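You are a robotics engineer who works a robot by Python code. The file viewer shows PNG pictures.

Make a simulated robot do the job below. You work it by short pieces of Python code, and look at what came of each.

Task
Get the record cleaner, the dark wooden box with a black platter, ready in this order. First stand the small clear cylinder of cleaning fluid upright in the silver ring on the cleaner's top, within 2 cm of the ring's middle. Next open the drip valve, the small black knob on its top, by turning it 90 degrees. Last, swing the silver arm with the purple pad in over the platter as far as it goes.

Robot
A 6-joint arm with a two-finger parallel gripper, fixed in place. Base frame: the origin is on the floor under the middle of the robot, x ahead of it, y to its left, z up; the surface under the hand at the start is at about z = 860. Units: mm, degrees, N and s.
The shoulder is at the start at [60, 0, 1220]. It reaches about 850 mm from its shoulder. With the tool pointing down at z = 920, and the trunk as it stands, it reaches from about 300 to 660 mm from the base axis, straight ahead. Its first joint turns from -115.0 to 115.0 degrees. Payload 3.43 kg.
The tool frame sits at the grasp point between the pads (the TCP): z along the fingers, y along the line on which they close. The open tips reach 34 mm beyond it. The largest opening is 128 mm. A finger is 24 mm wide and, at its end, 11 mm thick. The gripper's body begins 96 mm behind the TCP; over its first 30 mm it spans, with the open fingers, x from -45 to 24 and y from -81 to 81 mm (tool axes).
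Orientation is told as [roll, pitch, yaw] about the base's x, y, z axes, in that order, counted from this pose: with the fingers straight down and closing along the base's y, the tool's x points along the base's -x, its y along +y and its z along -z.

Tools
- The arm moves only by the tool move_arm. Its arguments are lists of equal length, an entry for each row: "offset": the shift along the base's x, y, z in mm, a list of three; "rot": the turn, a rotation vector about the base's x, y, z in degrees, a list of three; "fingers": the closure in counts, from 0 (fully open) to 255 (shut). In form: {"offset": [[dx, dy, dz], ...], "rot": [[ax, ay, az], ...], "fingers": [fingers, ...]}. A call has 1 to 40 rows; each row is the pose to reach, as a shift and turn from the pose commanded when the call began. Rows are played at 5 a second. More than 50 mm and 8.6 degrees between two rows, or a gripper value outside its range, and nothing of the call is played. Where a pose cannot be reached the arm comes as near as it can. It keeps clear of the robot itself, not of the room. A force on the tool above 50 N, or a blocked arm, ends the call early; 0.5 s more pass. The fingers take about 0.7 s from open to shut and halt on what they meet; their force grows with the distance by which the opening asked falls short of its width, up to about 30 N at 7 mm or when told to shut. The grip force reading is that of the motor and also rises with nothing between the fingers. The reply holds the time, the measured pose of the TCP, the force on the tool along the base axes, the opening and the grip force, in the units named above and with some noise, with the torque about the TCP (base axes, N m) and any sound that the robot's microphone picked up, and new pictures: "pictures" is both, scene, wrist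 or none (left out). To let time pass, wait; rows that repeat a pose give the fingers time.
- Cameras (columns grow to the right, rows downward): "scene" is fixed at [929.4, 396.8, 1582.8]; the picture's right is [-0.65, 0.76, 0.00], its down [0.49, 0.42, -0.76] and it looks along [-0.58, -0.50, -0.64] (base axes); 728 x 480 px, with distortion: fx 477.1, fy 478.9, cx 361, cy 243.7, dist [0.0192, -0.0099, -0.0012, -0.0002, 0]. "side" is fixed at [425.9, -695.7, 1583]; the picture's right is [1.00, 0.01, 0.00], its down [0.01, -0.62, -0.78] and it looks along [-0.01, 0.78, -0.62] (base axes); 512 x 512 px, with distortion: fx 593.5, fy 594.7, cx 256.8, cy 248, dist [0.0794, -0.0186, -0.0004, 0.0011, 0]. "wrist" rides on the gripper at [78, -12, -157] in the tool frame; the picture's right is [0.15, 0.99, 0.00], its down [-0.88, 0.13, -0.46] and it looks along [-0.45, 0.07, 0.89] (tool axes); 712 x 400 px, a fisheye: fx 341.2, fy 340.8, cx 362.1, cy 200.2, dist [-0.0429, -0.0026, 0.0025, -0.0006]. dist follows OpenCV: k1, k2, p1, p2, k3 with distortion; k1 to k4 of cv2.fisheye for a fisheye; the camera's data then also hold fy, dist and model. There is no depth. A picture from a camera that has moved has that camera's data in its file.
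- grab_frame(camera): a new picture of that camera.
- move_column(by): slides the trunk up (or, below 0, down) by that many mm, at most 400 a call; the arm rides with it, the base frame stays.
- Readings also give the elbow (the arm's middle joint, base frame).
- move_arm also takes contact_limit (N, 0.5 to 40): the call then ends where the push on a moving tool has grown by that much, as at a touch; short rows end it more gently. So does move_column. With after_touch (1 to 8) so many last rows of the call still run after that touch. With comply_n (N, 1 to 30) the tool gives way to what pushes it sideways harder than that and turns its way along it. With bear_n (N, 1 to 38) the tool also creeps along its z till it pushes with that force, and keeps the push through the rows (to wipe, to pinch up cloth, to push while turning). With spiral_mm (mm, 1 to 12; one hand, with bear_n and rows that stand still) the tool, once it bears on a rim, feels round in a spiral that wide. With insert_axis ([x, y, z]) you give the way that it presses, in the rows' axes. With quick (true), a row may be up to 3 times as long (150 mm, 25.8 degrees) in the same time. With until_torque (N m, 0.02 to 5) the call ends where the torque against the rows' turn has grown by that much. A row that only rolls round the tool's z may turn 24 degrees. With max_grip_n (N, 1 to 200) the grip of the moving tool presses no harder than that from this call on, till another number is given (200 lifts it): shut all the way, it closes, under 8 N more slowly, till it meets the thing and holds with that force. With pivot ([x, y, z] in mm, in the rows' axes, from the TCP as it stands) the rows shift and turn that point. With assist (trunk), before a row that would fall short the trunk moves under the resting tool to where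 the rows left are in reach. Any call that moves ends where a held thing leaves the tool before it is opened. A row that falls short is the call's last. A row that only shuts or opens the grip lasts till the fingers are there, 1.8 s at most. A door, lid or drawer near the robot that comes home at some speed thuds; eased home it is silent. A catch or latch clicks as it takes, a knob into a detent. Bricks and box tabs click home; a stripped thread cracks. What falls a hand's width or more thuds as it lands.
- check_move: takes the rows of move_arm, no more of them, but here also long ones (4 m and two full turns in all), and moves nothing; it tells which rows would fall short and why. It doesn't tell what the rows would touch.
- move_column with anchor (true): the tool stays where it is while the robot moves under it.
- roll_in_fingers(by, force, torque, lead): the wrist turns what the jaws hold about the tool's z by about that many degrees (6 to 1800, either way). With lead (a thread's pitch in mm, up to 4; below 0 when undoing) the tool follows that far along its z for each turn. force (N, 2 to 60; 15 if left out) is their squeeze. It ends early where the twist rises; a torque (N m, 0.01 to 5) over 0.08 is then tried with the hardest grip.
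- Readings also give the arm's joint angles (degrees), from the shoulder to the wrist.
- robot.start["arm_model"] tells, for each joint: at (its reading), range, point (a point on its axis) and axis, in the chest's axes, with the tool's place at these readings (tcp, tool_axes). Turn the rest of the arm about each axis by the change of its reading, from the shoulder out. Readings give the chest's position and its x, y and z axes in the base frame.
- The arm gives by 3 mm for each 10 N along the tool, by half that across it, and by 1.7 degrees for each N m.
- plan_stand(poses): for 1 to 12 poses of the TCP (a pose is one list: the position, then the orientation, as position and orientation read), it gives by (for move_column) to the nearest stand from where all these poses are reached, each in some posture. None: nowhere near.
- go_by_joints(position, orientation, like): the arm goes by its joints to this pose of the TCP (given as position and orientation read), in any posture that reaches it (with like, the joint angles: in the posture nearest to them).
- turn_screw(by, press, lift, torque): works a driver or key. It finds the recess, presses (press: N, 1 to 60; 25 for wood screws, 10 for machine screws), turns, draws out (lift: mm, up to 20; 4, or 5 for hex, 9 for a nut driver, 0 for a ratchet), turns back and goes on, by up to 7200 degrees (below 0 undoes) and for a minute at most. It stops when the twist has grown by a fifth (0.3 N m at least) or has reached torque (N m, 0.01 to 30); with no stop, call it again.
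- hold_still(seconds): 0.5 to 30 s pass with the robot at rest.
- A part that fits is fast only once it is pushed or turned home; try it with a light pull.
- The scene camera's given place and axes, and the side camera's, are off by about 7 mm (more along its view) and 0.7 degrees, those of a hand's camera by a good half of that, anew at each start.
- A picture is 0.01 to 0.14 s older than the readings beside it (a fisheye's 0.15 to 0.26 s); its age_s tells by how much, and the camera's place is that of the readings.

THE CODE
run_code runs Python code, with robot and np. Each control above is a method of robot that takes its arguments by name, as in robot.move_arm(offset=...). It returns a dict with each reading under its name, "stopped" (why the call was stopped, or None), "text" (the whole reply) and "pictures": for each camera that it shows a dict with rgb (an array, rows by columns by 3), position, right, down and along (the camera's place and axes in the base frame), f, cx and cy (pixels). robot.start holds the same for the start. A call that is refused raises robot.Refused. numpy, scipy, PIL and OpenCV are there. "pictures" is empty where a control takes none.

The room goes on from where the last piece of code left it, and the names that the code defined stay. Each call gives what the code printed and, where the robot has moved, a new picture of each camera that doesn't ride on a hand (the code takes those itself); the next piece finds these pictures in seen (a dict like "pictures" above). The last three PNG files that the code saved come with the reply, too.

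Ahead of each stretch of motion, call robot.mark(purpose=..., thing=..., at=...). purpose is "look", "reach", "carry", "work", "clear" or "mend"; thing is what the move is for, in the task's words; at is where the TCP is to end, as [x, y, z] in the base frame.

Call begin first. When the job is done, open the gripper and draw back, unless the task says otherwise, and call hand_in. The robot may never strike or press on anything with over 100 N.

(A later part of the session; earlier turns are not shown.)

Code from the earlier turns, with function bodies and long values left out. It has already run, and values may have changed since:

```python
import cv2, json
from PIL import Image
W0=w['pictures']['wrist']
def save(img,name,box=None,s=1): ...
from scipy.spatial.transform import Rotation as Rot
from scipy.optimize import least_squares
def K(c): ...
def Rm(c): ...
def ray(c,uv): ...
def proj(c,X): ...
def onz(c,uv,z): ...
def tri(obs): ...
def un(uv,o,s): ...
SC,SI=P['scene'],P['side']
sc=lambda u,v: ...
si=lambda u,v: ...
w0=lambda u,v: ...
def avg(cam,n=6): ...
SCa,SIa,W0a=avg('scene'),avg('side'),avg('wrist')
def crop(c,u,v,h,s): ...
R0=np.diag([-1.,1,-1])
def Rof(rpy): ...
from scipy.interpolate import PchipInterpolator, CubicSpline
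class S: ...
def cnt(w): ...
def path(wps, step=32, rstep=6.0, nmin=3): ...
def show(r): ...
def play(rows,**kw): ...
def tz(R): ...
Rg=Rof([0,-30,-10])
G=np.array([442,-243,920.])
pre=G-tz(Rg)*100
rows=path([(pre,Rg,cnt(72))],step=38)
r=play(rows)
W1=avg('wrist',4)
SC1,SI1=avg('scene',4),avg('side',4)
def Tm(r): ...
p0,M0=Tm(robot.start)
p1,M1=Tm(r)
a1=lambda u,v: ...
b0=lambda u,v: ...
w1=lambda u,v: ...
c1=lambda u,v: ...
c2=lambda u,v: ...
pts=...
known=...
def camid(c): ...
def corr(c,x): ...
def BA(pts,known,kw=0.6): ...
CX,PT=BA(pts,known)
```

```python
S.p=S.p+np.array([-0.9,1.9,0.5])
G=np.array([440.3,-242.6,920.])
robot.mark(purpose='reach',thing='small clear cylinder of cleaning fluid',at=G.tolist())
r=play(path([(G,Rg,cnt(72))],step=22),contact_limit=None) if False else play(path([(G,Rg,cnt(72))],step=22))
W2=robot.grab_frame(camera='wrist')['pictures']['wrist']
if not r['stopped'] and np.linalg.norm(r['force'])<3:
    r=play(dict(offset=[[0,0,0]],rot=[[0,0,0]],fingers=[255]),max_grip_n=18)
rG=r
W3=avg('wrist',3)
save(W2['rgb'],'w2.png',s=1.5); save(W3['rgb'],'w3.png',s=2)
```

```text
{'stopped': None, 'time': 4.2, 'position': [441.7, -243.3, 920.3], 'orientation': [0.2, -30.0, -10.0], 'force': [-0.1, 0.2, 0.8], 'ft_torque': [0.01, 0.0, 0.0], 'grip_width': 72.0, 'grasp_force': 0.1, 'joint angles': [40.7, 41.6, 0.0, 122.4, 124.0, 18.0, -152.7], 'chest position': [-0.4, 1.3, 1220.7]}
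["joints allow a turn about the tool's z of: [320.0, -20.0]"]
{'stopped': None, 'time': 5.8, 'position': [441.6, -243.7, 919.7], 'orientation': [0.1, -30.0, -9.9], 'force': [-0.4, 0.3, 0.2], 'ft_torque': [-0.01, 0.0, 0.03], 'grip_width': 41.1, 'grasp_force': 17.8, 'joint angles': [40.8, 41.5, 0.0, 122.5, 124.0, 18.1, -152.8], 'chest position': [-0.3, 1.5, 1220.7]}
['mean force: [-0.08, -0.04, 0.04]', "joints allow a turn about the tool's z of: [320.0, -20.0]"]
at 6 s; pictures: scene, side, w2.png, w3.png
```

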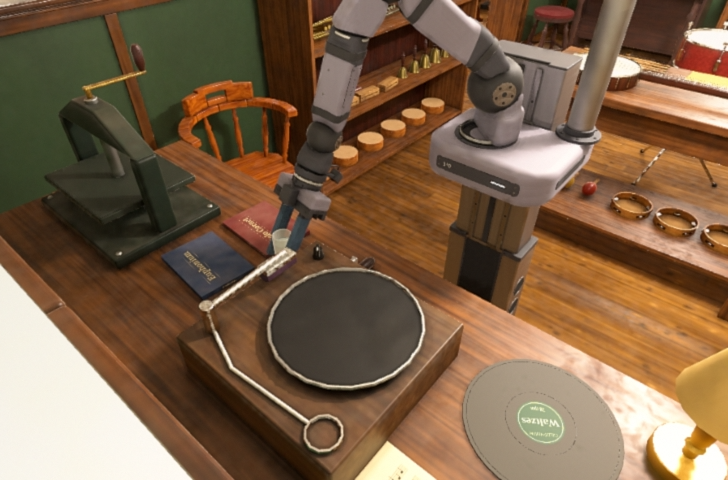

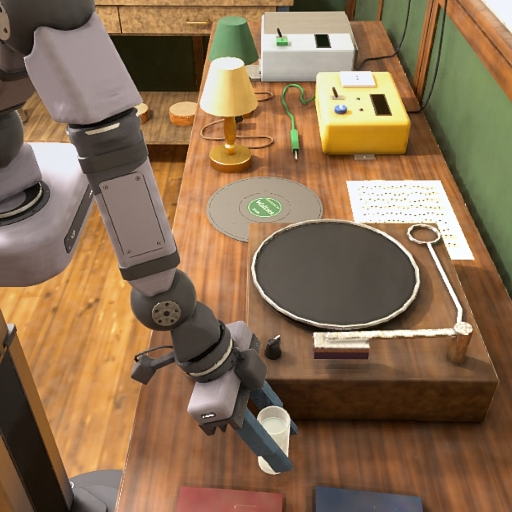

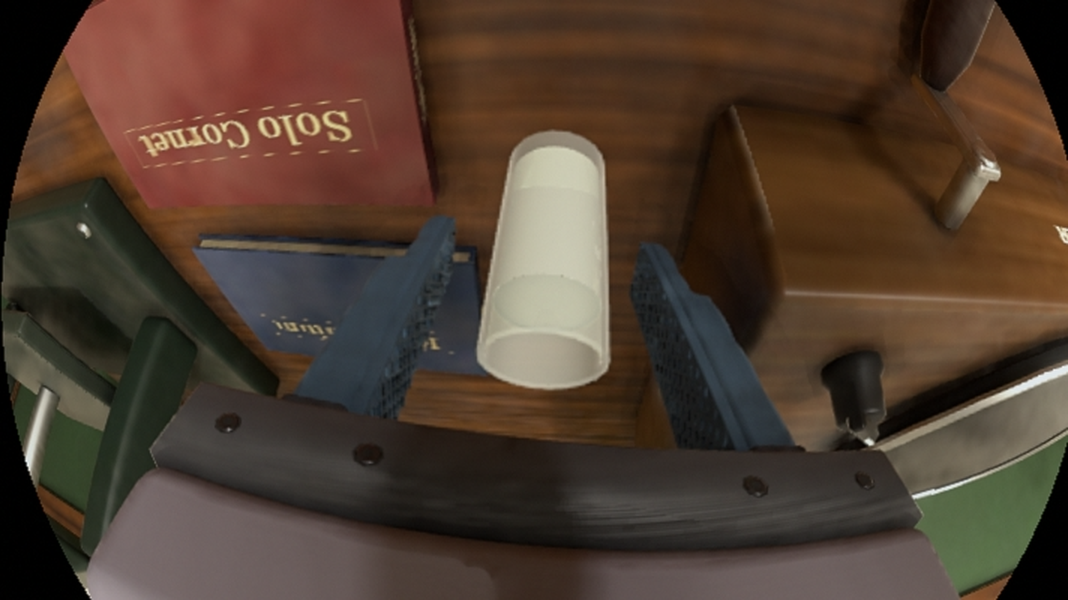

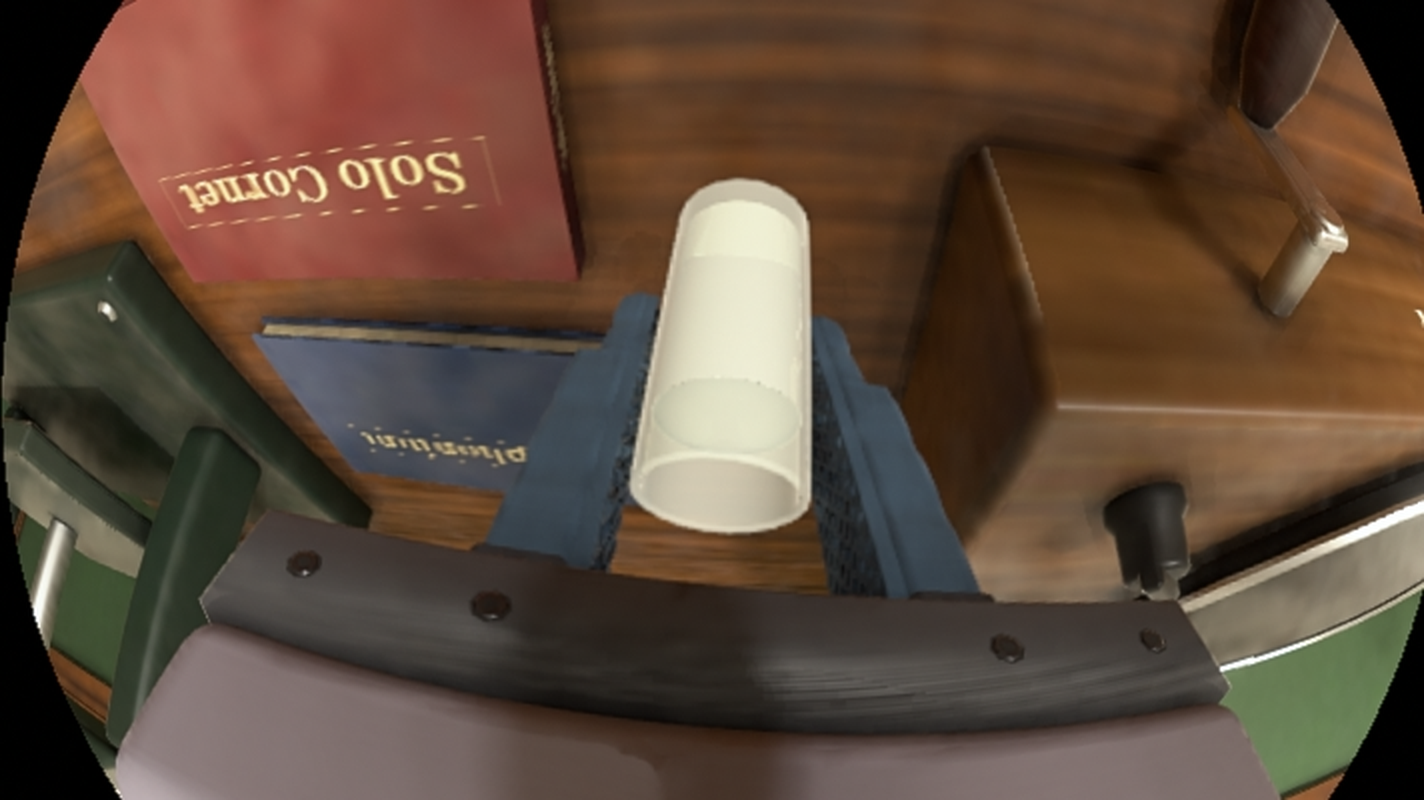

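```python
AM=robot.start['arm_model']; idx=[0,1,3,4,5,6]
def fk(q,chest=np.array([-0.4,1.4,1220.7]),pts_=False):
    R=np.eye(3);t=np.zeros(3);J=[]
    for i in range(7):
        J.append(R@np.array(AM['point'][i])+t+chest)
        if i==2: continue
        a=np.array(AM['axis'][i]);p=np.array(AM['point'][i]);Ri=Rot.from_rotvec(a/np.linalg.norm(a)*(q[i]-AM['at'][i]),degrees=True).as_matrix()
        t=R@(p-Ri@p)+t;R=R@Ri
    out=(R@np.array(AM['tcp'])+t+chest,R@np.array(AM['tool_axes']).T)
    return out+(J,) if pts_ else out
def ik(p,R,q0):
    M=R.as_matrix()@R0
    def f(x):
        q=np.zeros(7);q[idx]=x;pp,MM=fk(q);return np.r_[pp-p,3*Rot.from_matrix(MM@M.T).as_rotvec(degrees=True)]
    s=least_squares(f,np.array(q0)[idx]);q=np.zeros(7);q[idx]=s.x;return q,np.linalg.norm(s.fun)
def sim(rows):
    q=np.array(S.last['joint angles'])
    for o,rv,f in zip(rows['offset'],rows['rot'],rows['fingers']):
        p=S.p+o;R=Rot.from_rotvec(rv,degrees=True)*S.R;q,e=ik(p,R,q);print(p.round(0),R.as_euler('xyz',degrees=True).round(0),f,q[idx].round(0),round(e,1))
print(fk(r['joint angles'])[0])
S.p=np.array([441.3,-243.3,920.0])
Rp=Rof([0,-30,8]); H=np.array([704.3,134.6,1036.])
rows=path([([444,-242,990],Rg,255),([478,-205,1085],Rof([0,-30,-9]),255),([560,-90,1102],Rof([0,-30,-3]),255),([680,103,1075],Rof([0,-30,7]),255),(H,Rp,255)],step=30)
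sim(rows);print(robot.check_move(**rows)['text'])
```

```text
[ 440.82921266 -242.20616908  921.04414195]
[ 441. -243.  921.] [ -0. -30. -10.] 255 [  41.   42.  122.  124.   18. -152.] 0.0
[ 441. -243.  927.] [ -0. -30. -10.] 255 [  41.   41.  123.  122.   18. -150.] 0.0
[ 442. -243.  938.] [ -0. -30. -10.] 255 [  41.   38.  123.  118.   17. -146.] 0.0
[ 442. -243.  954.] [ -0. -30. -10.] 255 [  41.   36.  124.  110.   16. -138.] 0.0
[ 443. -242.  975.] [ -0. -30. -10.] 255 [  41.   32.  124.   99.   15. -126.] 0.0
[ 445. -241.  999.] [ -0. -30. -10.] 255 [  40.   28.  124.   84.   15. -111.] 0.0
[ 451. -235. 1029.] [ -0. -30. -10.] 255 [ 39.  23. 124.  66.  15. -91.] 0.0
[ 461. -225. 1058.] [ -0. -30. -10.] 255 [ 37.  19. 123.  50.  17. -72.] 0.0
[ 472. -212. 1079.] [ -0. -30.  -9.] 255 [ 34.  16. 121.  40.  19. -60.] 0.0
[ 484. -198. 1088.] [ -0. -30.  -9.] 255 [ 31.  16. 120.  35.  19. -53.] 0.0
[ 499. -179. 1093.] [ -0. -30.  -8.] 255 [ 27.  16. 119.  30.  20. -46.] 0.0
[ 515. -155. 1097.] [ -0. -30.  -7.] 255 [ 23.  16. 117.  25.  20. -39.] 0.0
[ 533. -130. 1100.] [ -0. -30.  -5.] 255 [ 19.  17. 115.  21.  20. -31.] 0.0
[ 550. -104. 1102.] [ -0. -30.  -4.] 255 [ 15.  18. 113.  16.  20. -25.] 0.0
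[ 566.  -80. 1102.] [ -0. -30.  -2.] 255 [ 11.  20. 110.  13.  21. -19.] 0.0
[ 582.  -56. 1101.] [ -0. -30.  -1.] 255 [  8.  22. 107.   9.  21. -14.] 0.0
[ 597.  -31. 1100.] [ -0. -30.   0.] 255 [  5.  24. 104.   6.  22. -10.] 0.0
[ 612.   -6. 1097.] [ -0. -30.   2.] 255 [  1.  27. 100.   4.  23.  -6.] 0.0
[ 627.   20. 1094.] [ -0. -30.   3.] 255 [-2. 30. 96.  2. 24. -3.] 0.0
[ 642.   44. 1090.] [ -0. -30.   4.] 255 [-4. 33. 92.  0. 25. -0.] 0.0
[ 656.   67. 1085.] [ -0. -30.   5.] 255 [-7. 36. 87. -1. 27.  2.] 0.0
[ 670.   88. 1080.] [ -0. -30.   6.] 255 [-9. 39. 83. -2. 28.  4.] 0.0
[ 681.  105. 1074.] [ -0. -30.   7.] 255 [-10.  43.  78.  -3.  29.   5.] 0.0
[ 691.  118. 1063.] [ -0. -30.   8.] 255 [-11.  46.  75.  -4.  30.   6.] 0.0
[ 698.  126. 1050.] [ -0. -30.   8.] 255 [-12.  49.  72.  -4.  30.   7.] 0.0
[ 702.  132. 1041.] [ -0. -30.   8.] 255 [-12.  51.  70.  -4.  30.   8.] 0.0
[ 704.  134. 1037.] [ -0. -30.   8.] 255 [-12.  51.  69.  -5.  30.   8.] 0.0
[ 704.  135. 1036.] [ -0. -30.   8.] 255 [-13.  52.  69.  -5.  30.   8.] 0.0
every row is in reach
at 6 s; pictures: scene, side
```

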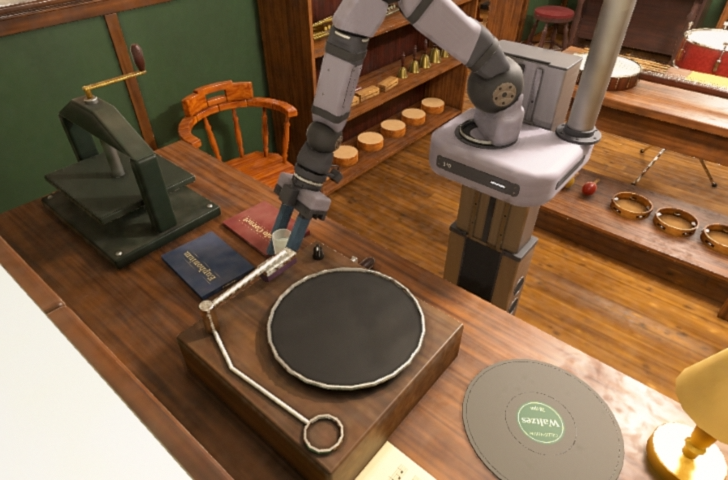

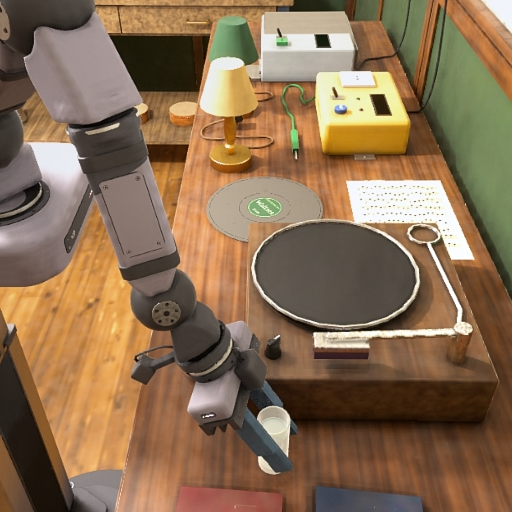

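```python
robot.mark(purpose='carry',thing='small clear cylinder of cleaning fluid',at=[704.3,134.6,1004])
r=play(rows); rH=r
W4,SC4,SI4=avg('wrist',4),avg('scene',4),avg('side',4)
save(W4['rgb'],'w4.png',s=2)
Image.fromarray(np.hstack([crop(SC4,322,415,50,7),crop(SI4,424,208,50,7)])).save('c.png')
```

```text
{'stopped': None, 'time': 11.7, 'position': [703.6, 134.7, 1035.7], 'orientation': [0.4, -30.1, 7.8], 'force': [0.1, 0.1, -0.5], 'ft_torque': [-0.01, -0.01, 0.04], 'grip_width': 41.1, 'grasp_force': 17.9, 'joint angles': [-12.5, 51.3, 0.0, 69.7, -4.0, 29.0, 7.6], 'chest position': [-0.3, 1.4, 1220.7]}
["joints allow a turn about the tool's z of: [160.0, -180.0]"]
at 12 s; pictures: scene, side, w4.png, c.png
```

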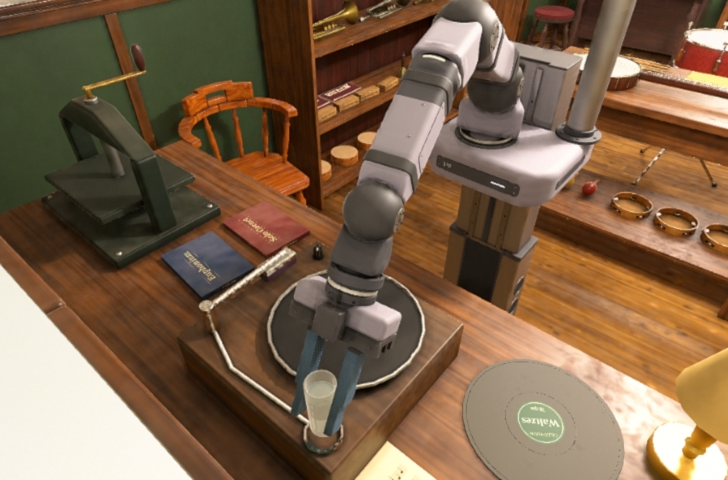

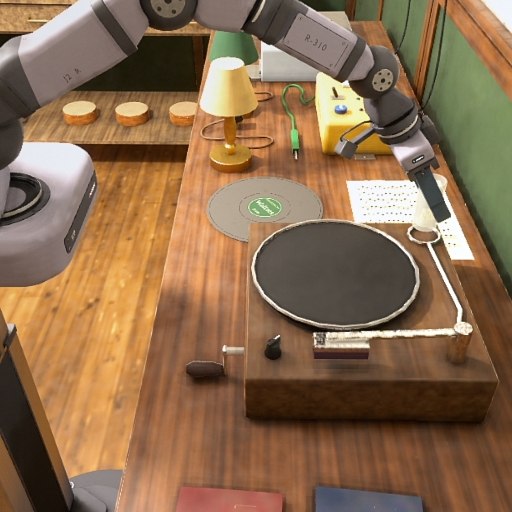

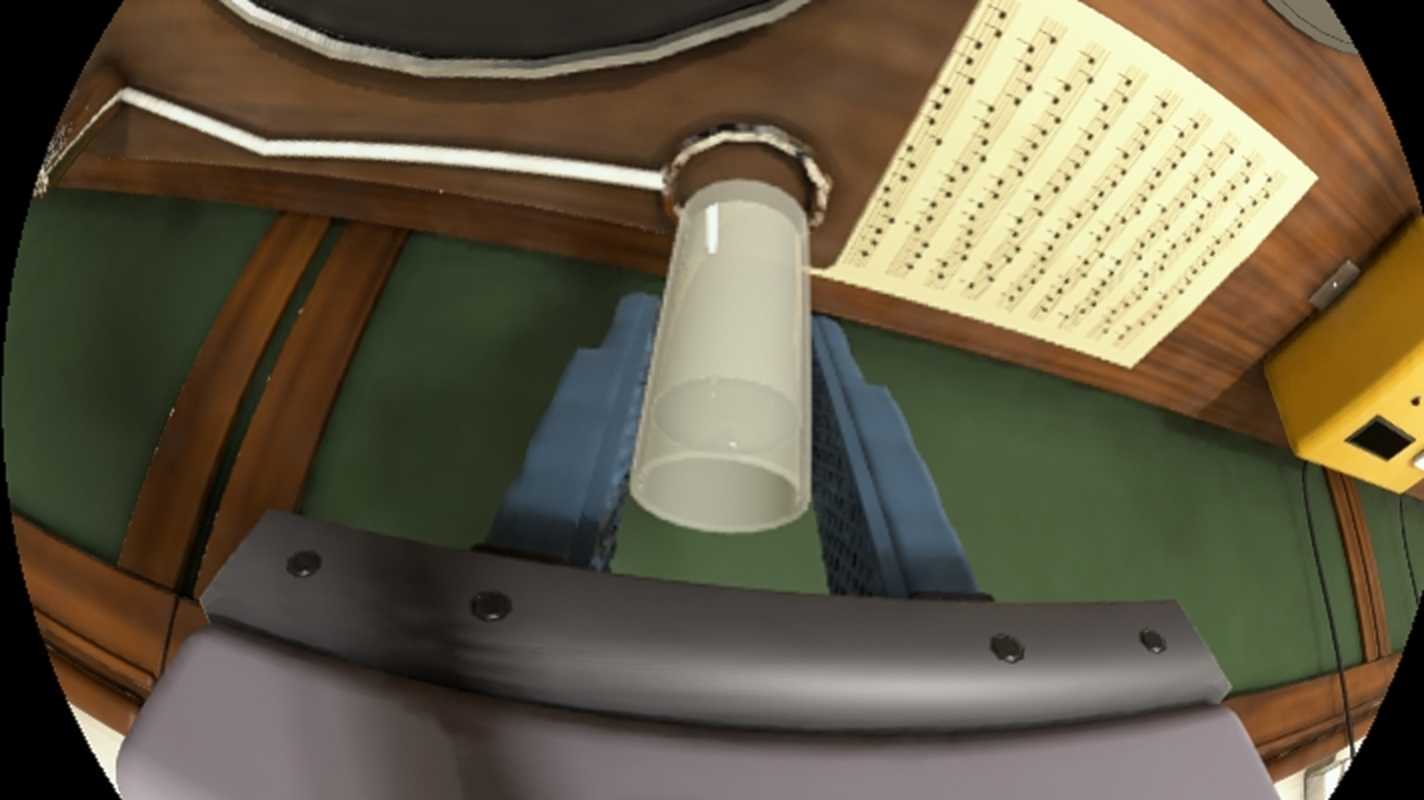

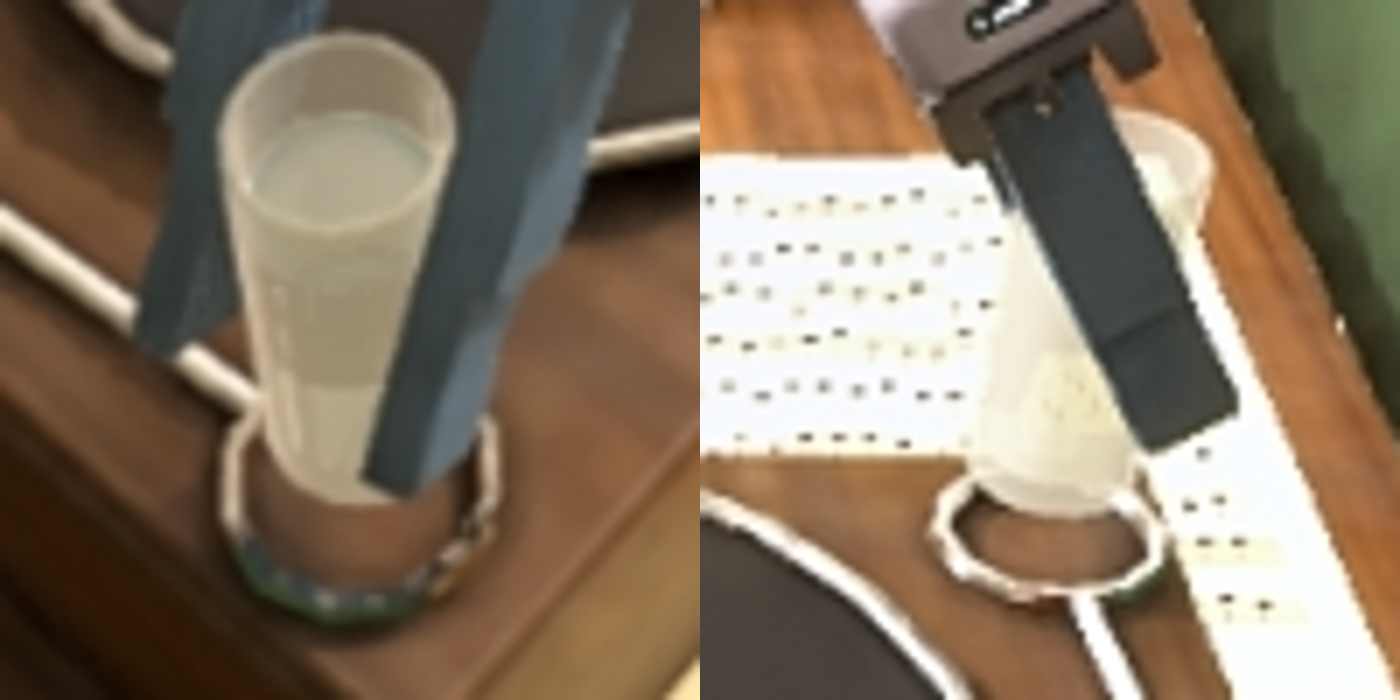

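```python
def circ(c,rad,n=24):
    a=np.linspace(0,2*np.pi,n,endpoint=False); return np.array(c)+np.c_[rad*np.cos(a),rad*np.sin(a),0*a]
def over(c,u,v,h,s,sets):
    im=crop(c,u,v,h,s).copy(); cc=corr(c,CX)
    for X,col in sets:
        for q in proj(cc,X):
            x=(q[0]-(round(u)-h)+.5)*s-.5;y=(q[1]-(round(v)-h)+.5)*s-.5
            cv2.circle(im,(int(round(x)),int(round(y))),2,col,-1)
    return im
pg,Mg=Tm(rG);ph,Mh=Tm(rH)
cb=ph+Mh@Mg.T@(np.array([440,-243.3,860])-pg); ct=ph+Mh@Mg.T@(np.array([440,-243.8,947.4])-pg); print(cb,ct)
sets=[(circ(PT['ring'],28.5),(255,0,0)),(circ(cb,21),(0,0,255)),(circ(ct,21),(0,160,0))]
Image.fromarray(over(W4,368,165,115,5,sets)).save('a.png')
Image.fromarray(np.hstack([over(SC4,322,415,50,7,sets),over(SI4,424,208,50,7,sets)])).save('c.png')
```

```text
[702.02055227 134.87259868 975.99836221] [ 702.07698941  133.98339481 1063.39525078]
at 12 s; pictures: a.png, c.png
```

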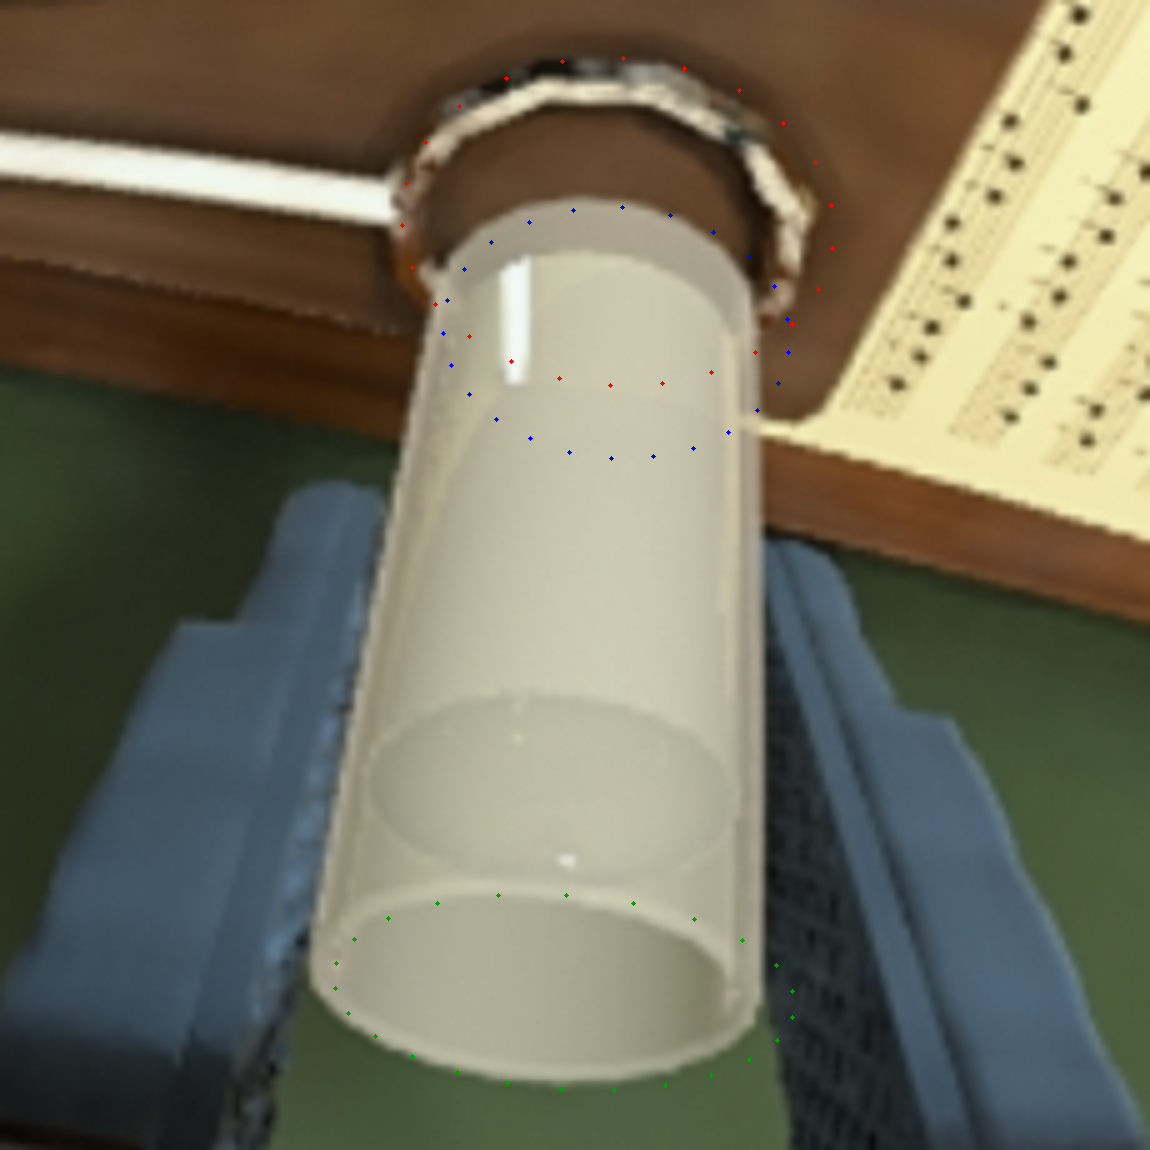

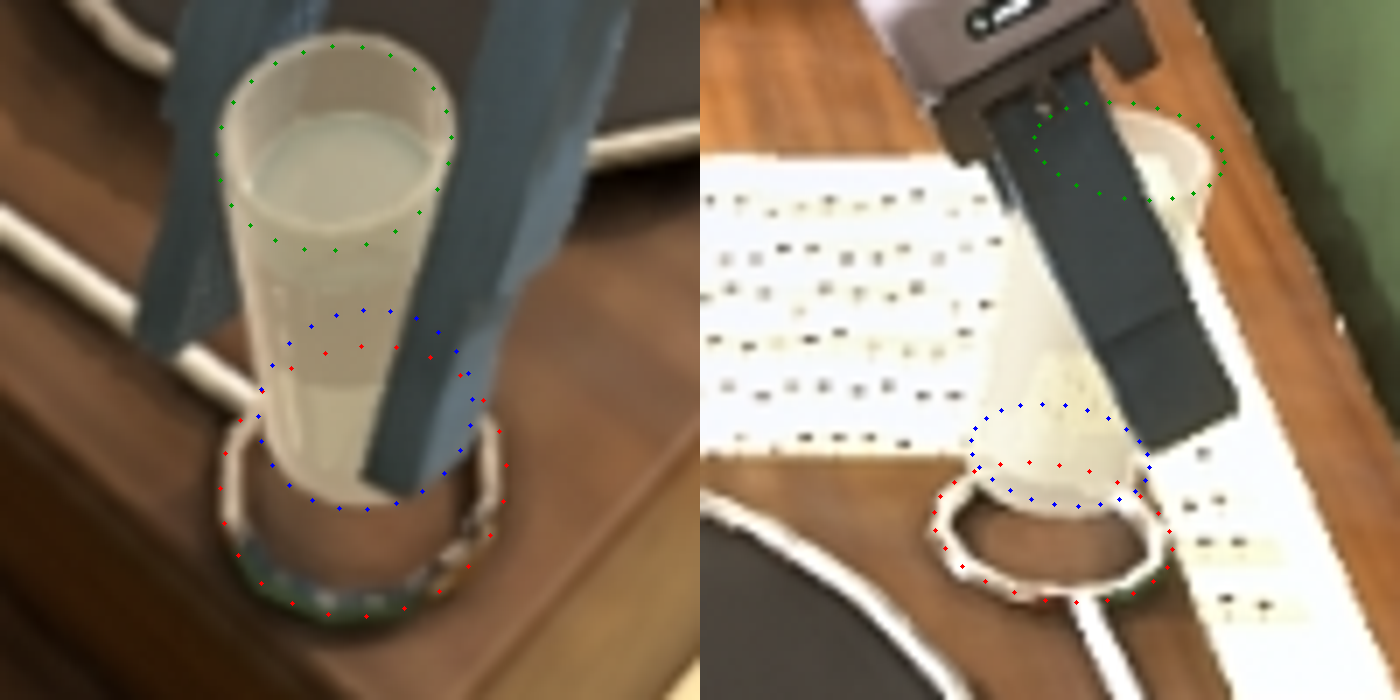

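```python
dz=[-2,-6,-11,-16,-21,-25,-28,-30,-31.2,-32.2,-33.2,-34.2,-35.2,-36.2,-37.2]
fr=[.2,.55,.85,1]+[1]*11
rows=dict(offset=[[3.4*f,0.7*f,z] for f,z in zip(fr,dz)],rot=[[0,0,0]]*len(dz),fingers=[255]*len(dz))
robot.mark(purpose='carry',thing='small clear cylinder of cleaning fluid',at=[707,135.4,1004])
r=play(rows,contact_limit=3)
W5,SC5,SI5=avg('wrist',3),avg('scene',3),avg('side',3)
Image.fromarray(crop(W5,368,165,115,4)).save('a.png')
Image.fromarray(np.hstack([crop(SC5,322,415,50,7),crop(SI5,424,208,50,7)])).save('c.png')
```

```text
{'stopped': "stopped in row 9: the force on the tool changed by as much as was asked; the commanded pose now lies on the row's line, as far along as the tool got", 'time': 13.9, 'position': [708.2, 134.3, 1011.1], 'orientation': [0.2, -30.3, 8.0], 'force': [0.3, 0.2, 0.2], 'ft_torque': [-0.03, -0.01, 0.01], 'grip_width': 41.0, 'grasp_force': 16.7, 'joint angles': [-12.5, 54.7, 0.0, 68.5, -4.6, 26.7, 8.1], 'chest position': [-0.5, 1.4, 1220.7]}
["joints allow a turn about the tool's z of: [160.0, -180.0]", "stopped in row 9: the force on the tool changed by as much as was asked; the commanded pose now lies on the row's line, as far along as the tool got"]
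at 14 s; pictures: scene, side, a.png, c.png
```

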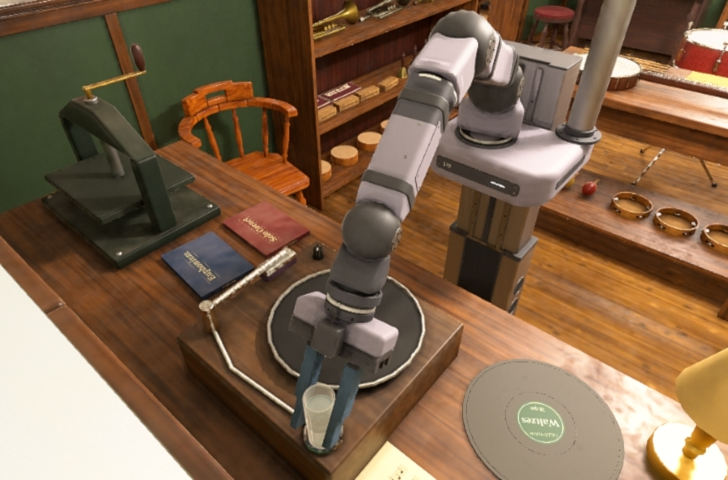

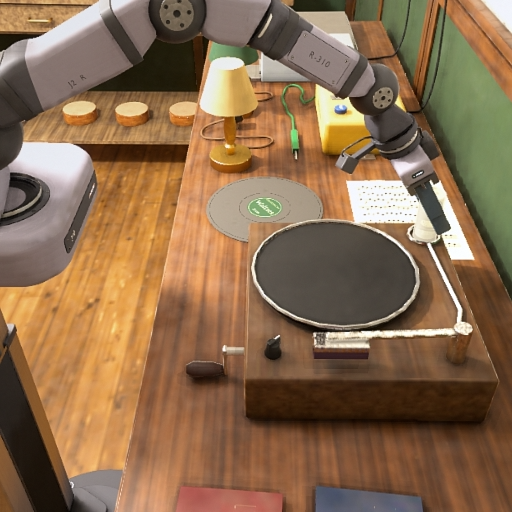

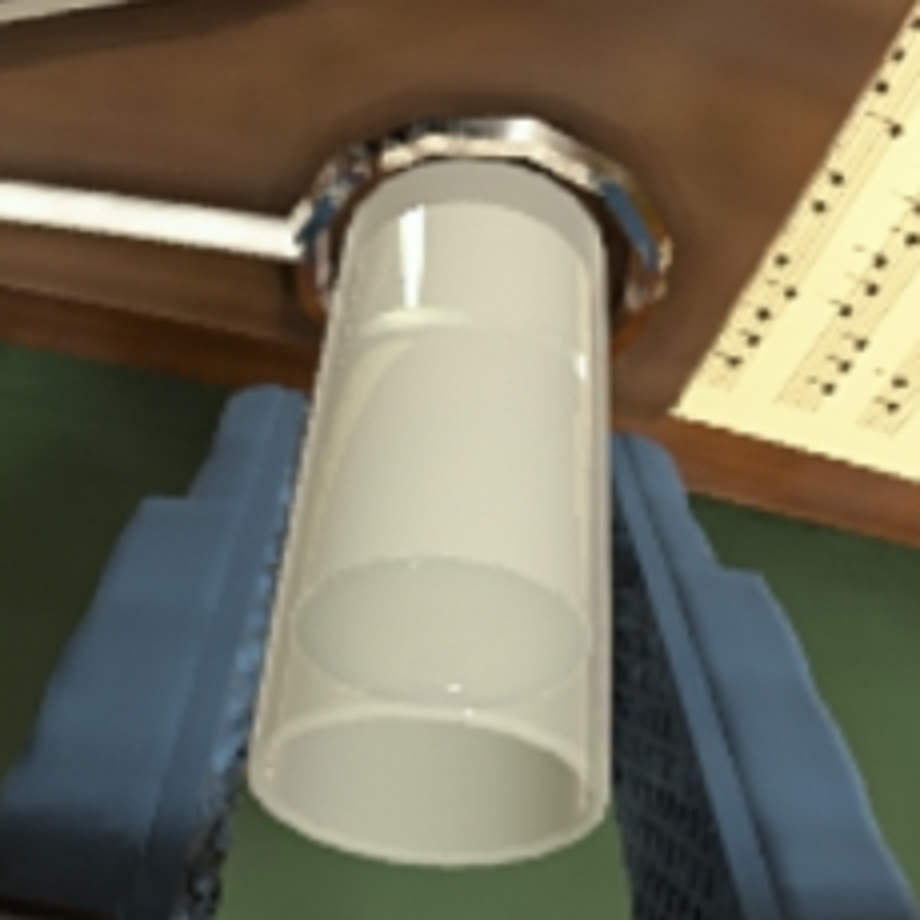

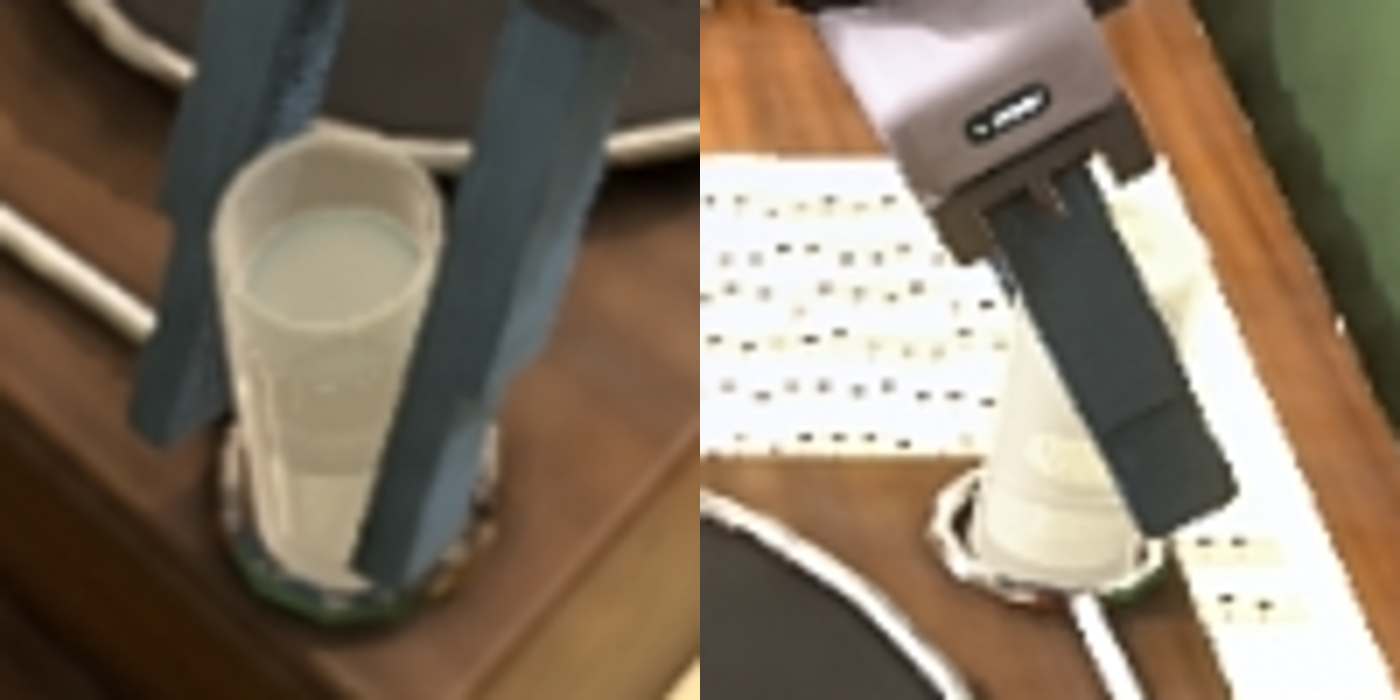

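```python
cW1,cW0,cSI,cSC=corr(W1,CX),corr(W0,CX),corr(SI,CX),corr(SC,CX)
def C(o): return (corr(o[0],CX),o[1])
k2=lambda u,v:(SI,un((u-484,v),(251,325),11)); k3=lambda u,v:(W0,un((u-968,v),(419,148),11))
print('base',onz(*C(k2(726,308)),945),onz(*C(k3(1198,215)),945),onz(*C(a1(1050,560)),945))
print('tail',tri([C(k2(685,210)),C(a1(1042,662)),C(k3(1215,262))]))
kc=np.array([439.3,-135.8,944.5])
sets=[(circ(kc,10.7,16),(255,0,0)),(circ(kc+[0,0,22],8.5,16),(0,255,0)),(np.array([kc+[0,0,30.5],PT['knobtip']]),(0,150,255))]
Image.fromarray(np.hstack([over(W1,504,187,35,7,sets),over(W3,574,268,35,7,sets),over(SIa,273,347,22,11,sets)[np.r_[0:484,0:6]]])).save('a.png')
```

```text
base [ 439.88722794 -132.48249099  945.        ] [ 440.35136282 -134.71524202  945.        ] [ 445.15682782 -133.99435428  945.        ]
tail (array([ 435.08110508, -141.61646982,  973.44045684]), [0.8, 1.7, 1.8])
at 14 s; pictures: a.png
```

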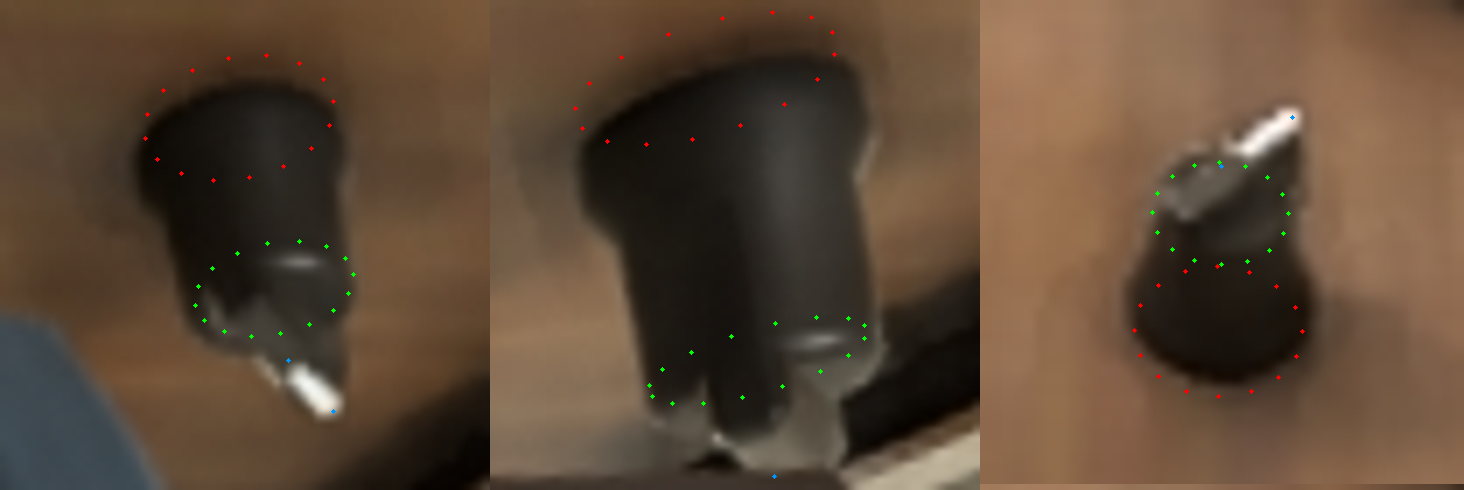

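```python
p=S.p.copy(); back=p-tz(S.R)*100
robot.mark(purpose='clear',thing='small clear cylinder of cleaning fluid',at=back.tolist())
r=play(dict(offset=[[0,0,0]],rot=[[0,0,0]],fingers=[cnt(68)]))
Rk=Rof([0,0,45]); KH=np.array([439.7,-135.6,1035.])
rows=path([(p-tz(S.R)*45,S.R,cnt(68)),(back+[0,-3,0],Rof([0,-28,10]),cnt(68)),([550,10,1112],Rof([0,-15,26]),cnt(52)),([455,-115,1072],Rof([0,-2,42]),cnt(38)),(KH,Rk,cnt(38))],step=38,rstep=7)
sim(rows); ck=robot.check_move(**rows)['text']; print(ck)
if 'every row' in ck and r['grip_width']>60:
    robot.mark(purpose='reach',thing='drip valve knob',at=KH.tolist())
    r=play(rows); rK=r
    W6,SC6,SI6=avg('wrist',4),avg('scene',4),avg('side',4)
    save(W6['rgb'],'w6.png',s=2)
    sets=[(circ(PT['ring'],28.5),(255,0,0)),(circ([704.3,134.6,947],21),(0,0,255)),(circ([704.3,134.6,1034.5],21),(0,160,0))]
    Image.fromarray(np.hstack([over(SC6,322,415,50,7,sets),over(SI6,424,208,50,7,sets)])).save('c.png')
```

```text
{'stopped': None, 'time': 14.5, 'position': [706.5, 135.5, 1009.1], 'orientation': [0.0, -29.9, 8.1], 'force': [0.0, -0.7, 0.3], 'ft_torque': [-0.01, -0.04, -0.03], 'grip_width': 67.1, 'grasp_force': 0.0, 'joint angles': [-12.7, 54.8, 0.0, 68.0, -5.2, 27.5, 8.6], 'chest position': [-0.4, 1.4, 1220.7]}
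['mean force: [-0.09, -0.12, -0.06]', "joints allow a turn about the tool's z of: [160.0, -180.0]"]
[ 707.  134. 1014.] [  0. -30.   8.] 120 [-12.  54.  69.  -4.  27.   8.] 0.0
[ 700.  133. 1025.] [  0. -30.   8.] 120 [-12.  52.  71.  -4.  27.   8.] 0.0
[ 688.  131. 1046.] [  0. -30.   8.] 120 [-12.  47.  76.  -5.  27.   8.] 0.0
[ 672.  128. 1079.] [  0. -29.   9.] 120 [-12.  41.  79.  -3.  30.   6.] 0.0
[ 653.  122. 1099.] [ -0. -28.  10.] 120 [-12.  37.  82.  -1.  34.   2.] 0.0
[ 630.  104. 1105.] [ -0. -25.  13.] 124 [-10.  33.  86.   2.  36.  -5.] 0.0
[ 605.   77. 1109.] [ -0. -22.  17.] 132 [ -6.  30.  90.   6.  39. -15.] 0.0
[ 579.   46. 1111.] [ -0. -19.  21.] 141 [ -2.  27.  93.   9.  43. -25.] 0.0
[ 555.   15. 1112.] [ -0. -16.  25.] 150 [  2.  24.  96.  10.  46. -33.] 0.0
[ 532.  -12. 1110.] [  0. -13.  29.] 157 [  5.  23.  98.   9.  49. -40.] 0.0
[ 509.  -42. 1105.] [-0. -9. 33.] 165 [  9.  22. 100.   8.  51. -46.] 0.0
[ 487.  -72. 1095.] [-0. -6. 36.] 172 [ 12.  22. 102.   6.  52. -52.] 0.0
[ 467.  -98. 1083.] [-0. -4. 40.] 178 [ 16.  22. 104.   4.  52. -58.] 0.0
[ 453. -118. 1069.] [ 0. -2. 42.] 179 [ 18.  23. 105.   2.  51. -61.] 0.0
[ 444. -129. 1050.] [ 0. -1. 44.] 179 [ 19.  25. 107.   1.  48. -64.] 0.0
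[ 441. -134. 1038.] [ 0. -0. 45.] 179 [ 20.  26. 108.   0.  46. -65.] 0.0
[ 440. -136. 1035.] [ 0. -0. 45.] 179 [ 20.  26. 108.   0.  46. -65.] 0.0
every row is in reach
{'stopped': None, 'time': 18.2, 'position': [438.1, -136.8, 1034.2], 'orientation': [-0.2, 0.2, 44.9], 'force': [-0.1, -0.1, -0.2], 'ft_torque': [0.0, 0.0, 0.06], 'grip_width': 38.1, 'grasp_force': 0.1, 'joint angles': [19.8, 25.7, 0.0, 108.7, -0.4, 45.4, -64.5], 'chest position': [-0.4, 1.5, 1220.7]}
["joints allow a turn about the tool's z of: [230.0, -100.0]"]
at 18 s; pictures: scene, side, w6.png, c.png
```

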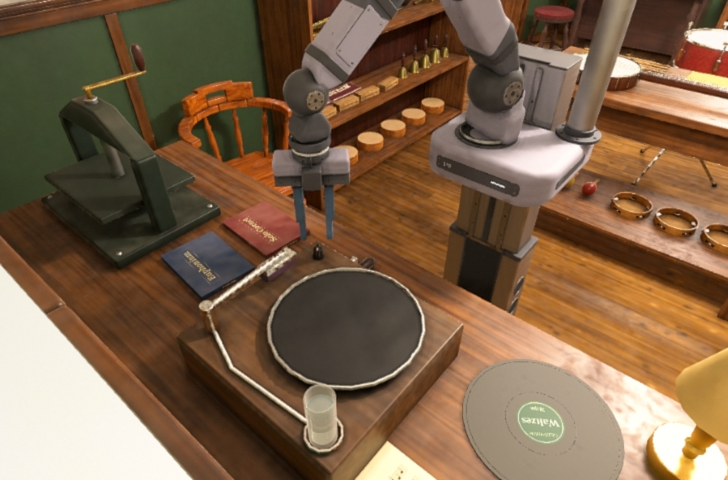

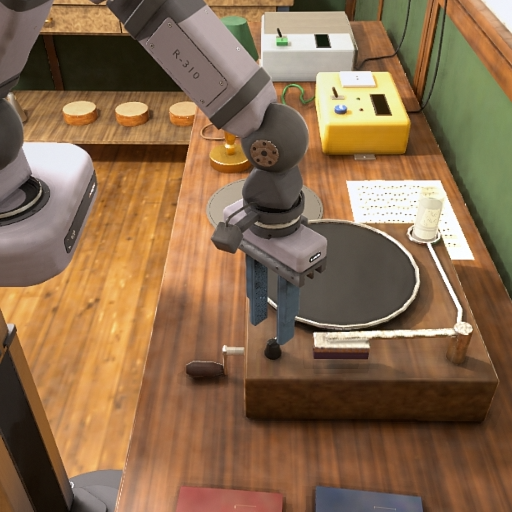

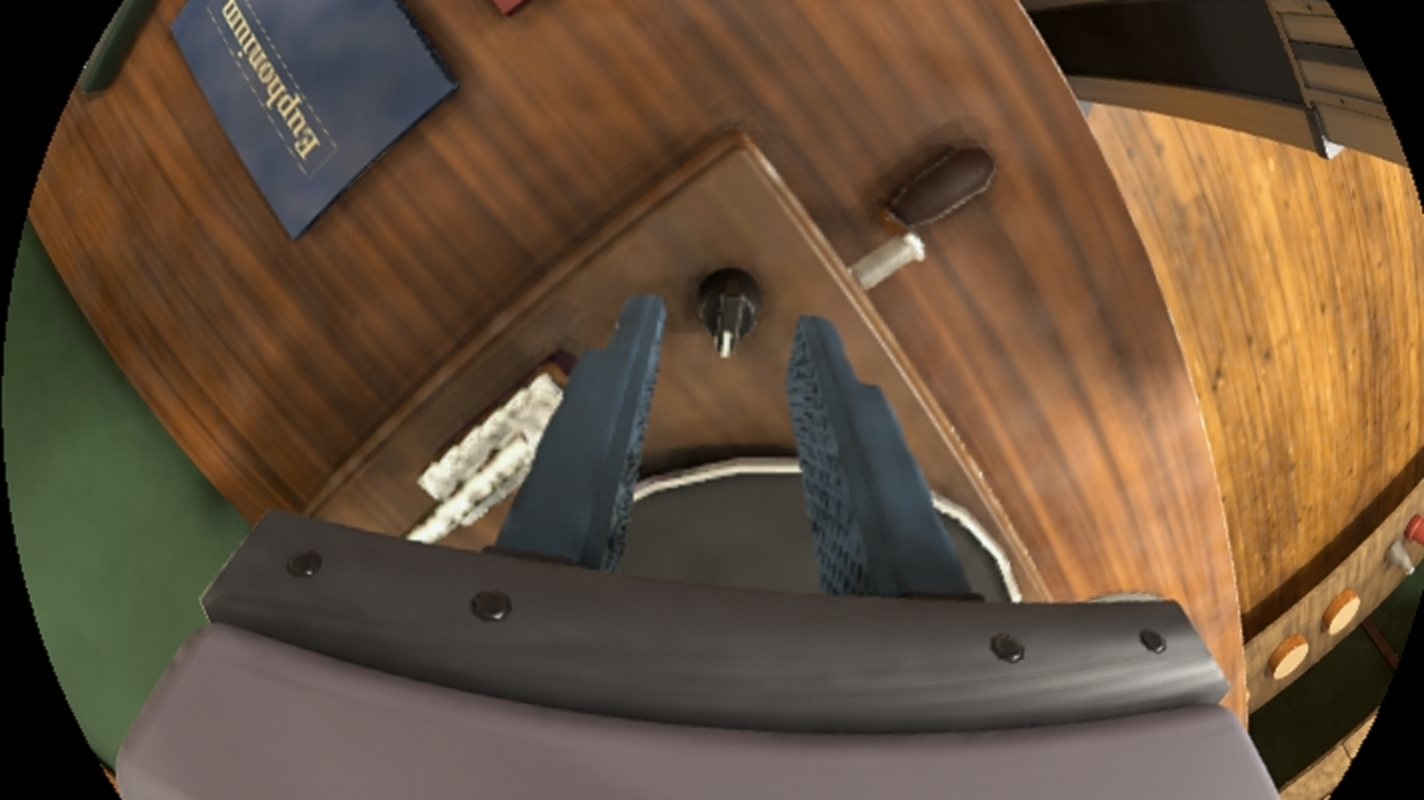

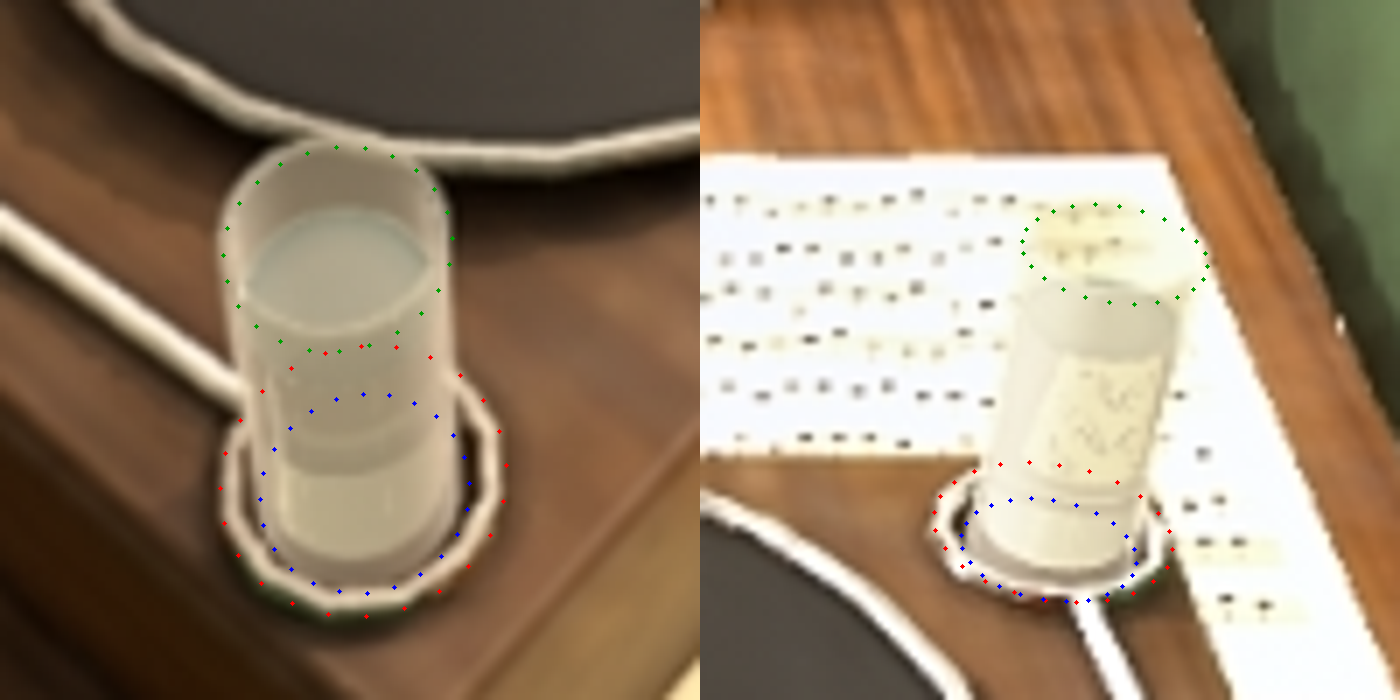

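```python
print({a:b for a,b in W6.items() if a in('position','right','down','along')})
kc=np.array([439.5,-135.5,947.5])
sets=[(circ(kc,11.3,16),(255,0,0)),(circ(kc+[0,0,20],8.7,16),(0,255,0)),(np.array([kc+[0,0,27.5],PT['knobtip']]),(0,150,255))]
Image.fromarray(over(W6,364,165,60,9,sets)).save('a.png')
save(W6['rgb'],'b.png',(190,160,320,290),8)
# averaged tool pose from the camera's own data
print(fk(rK['joint angles'])[0], S.p)
```

```text
{'position': array([ 390.8, -199.5, 1189.8]), 'right': array([-0.8023,  0.5968, -0.0034]), 'down': array([0.5309, 0.7163, 0.4528]), 'along': array([ 0.2727,  0.3615, -0.8916])}
[ 437.53135457 -135.93051415 1035.13022381] [ 439.7 -135.6 1035. ]
at 18 s; pictures: a.png, b.png
```

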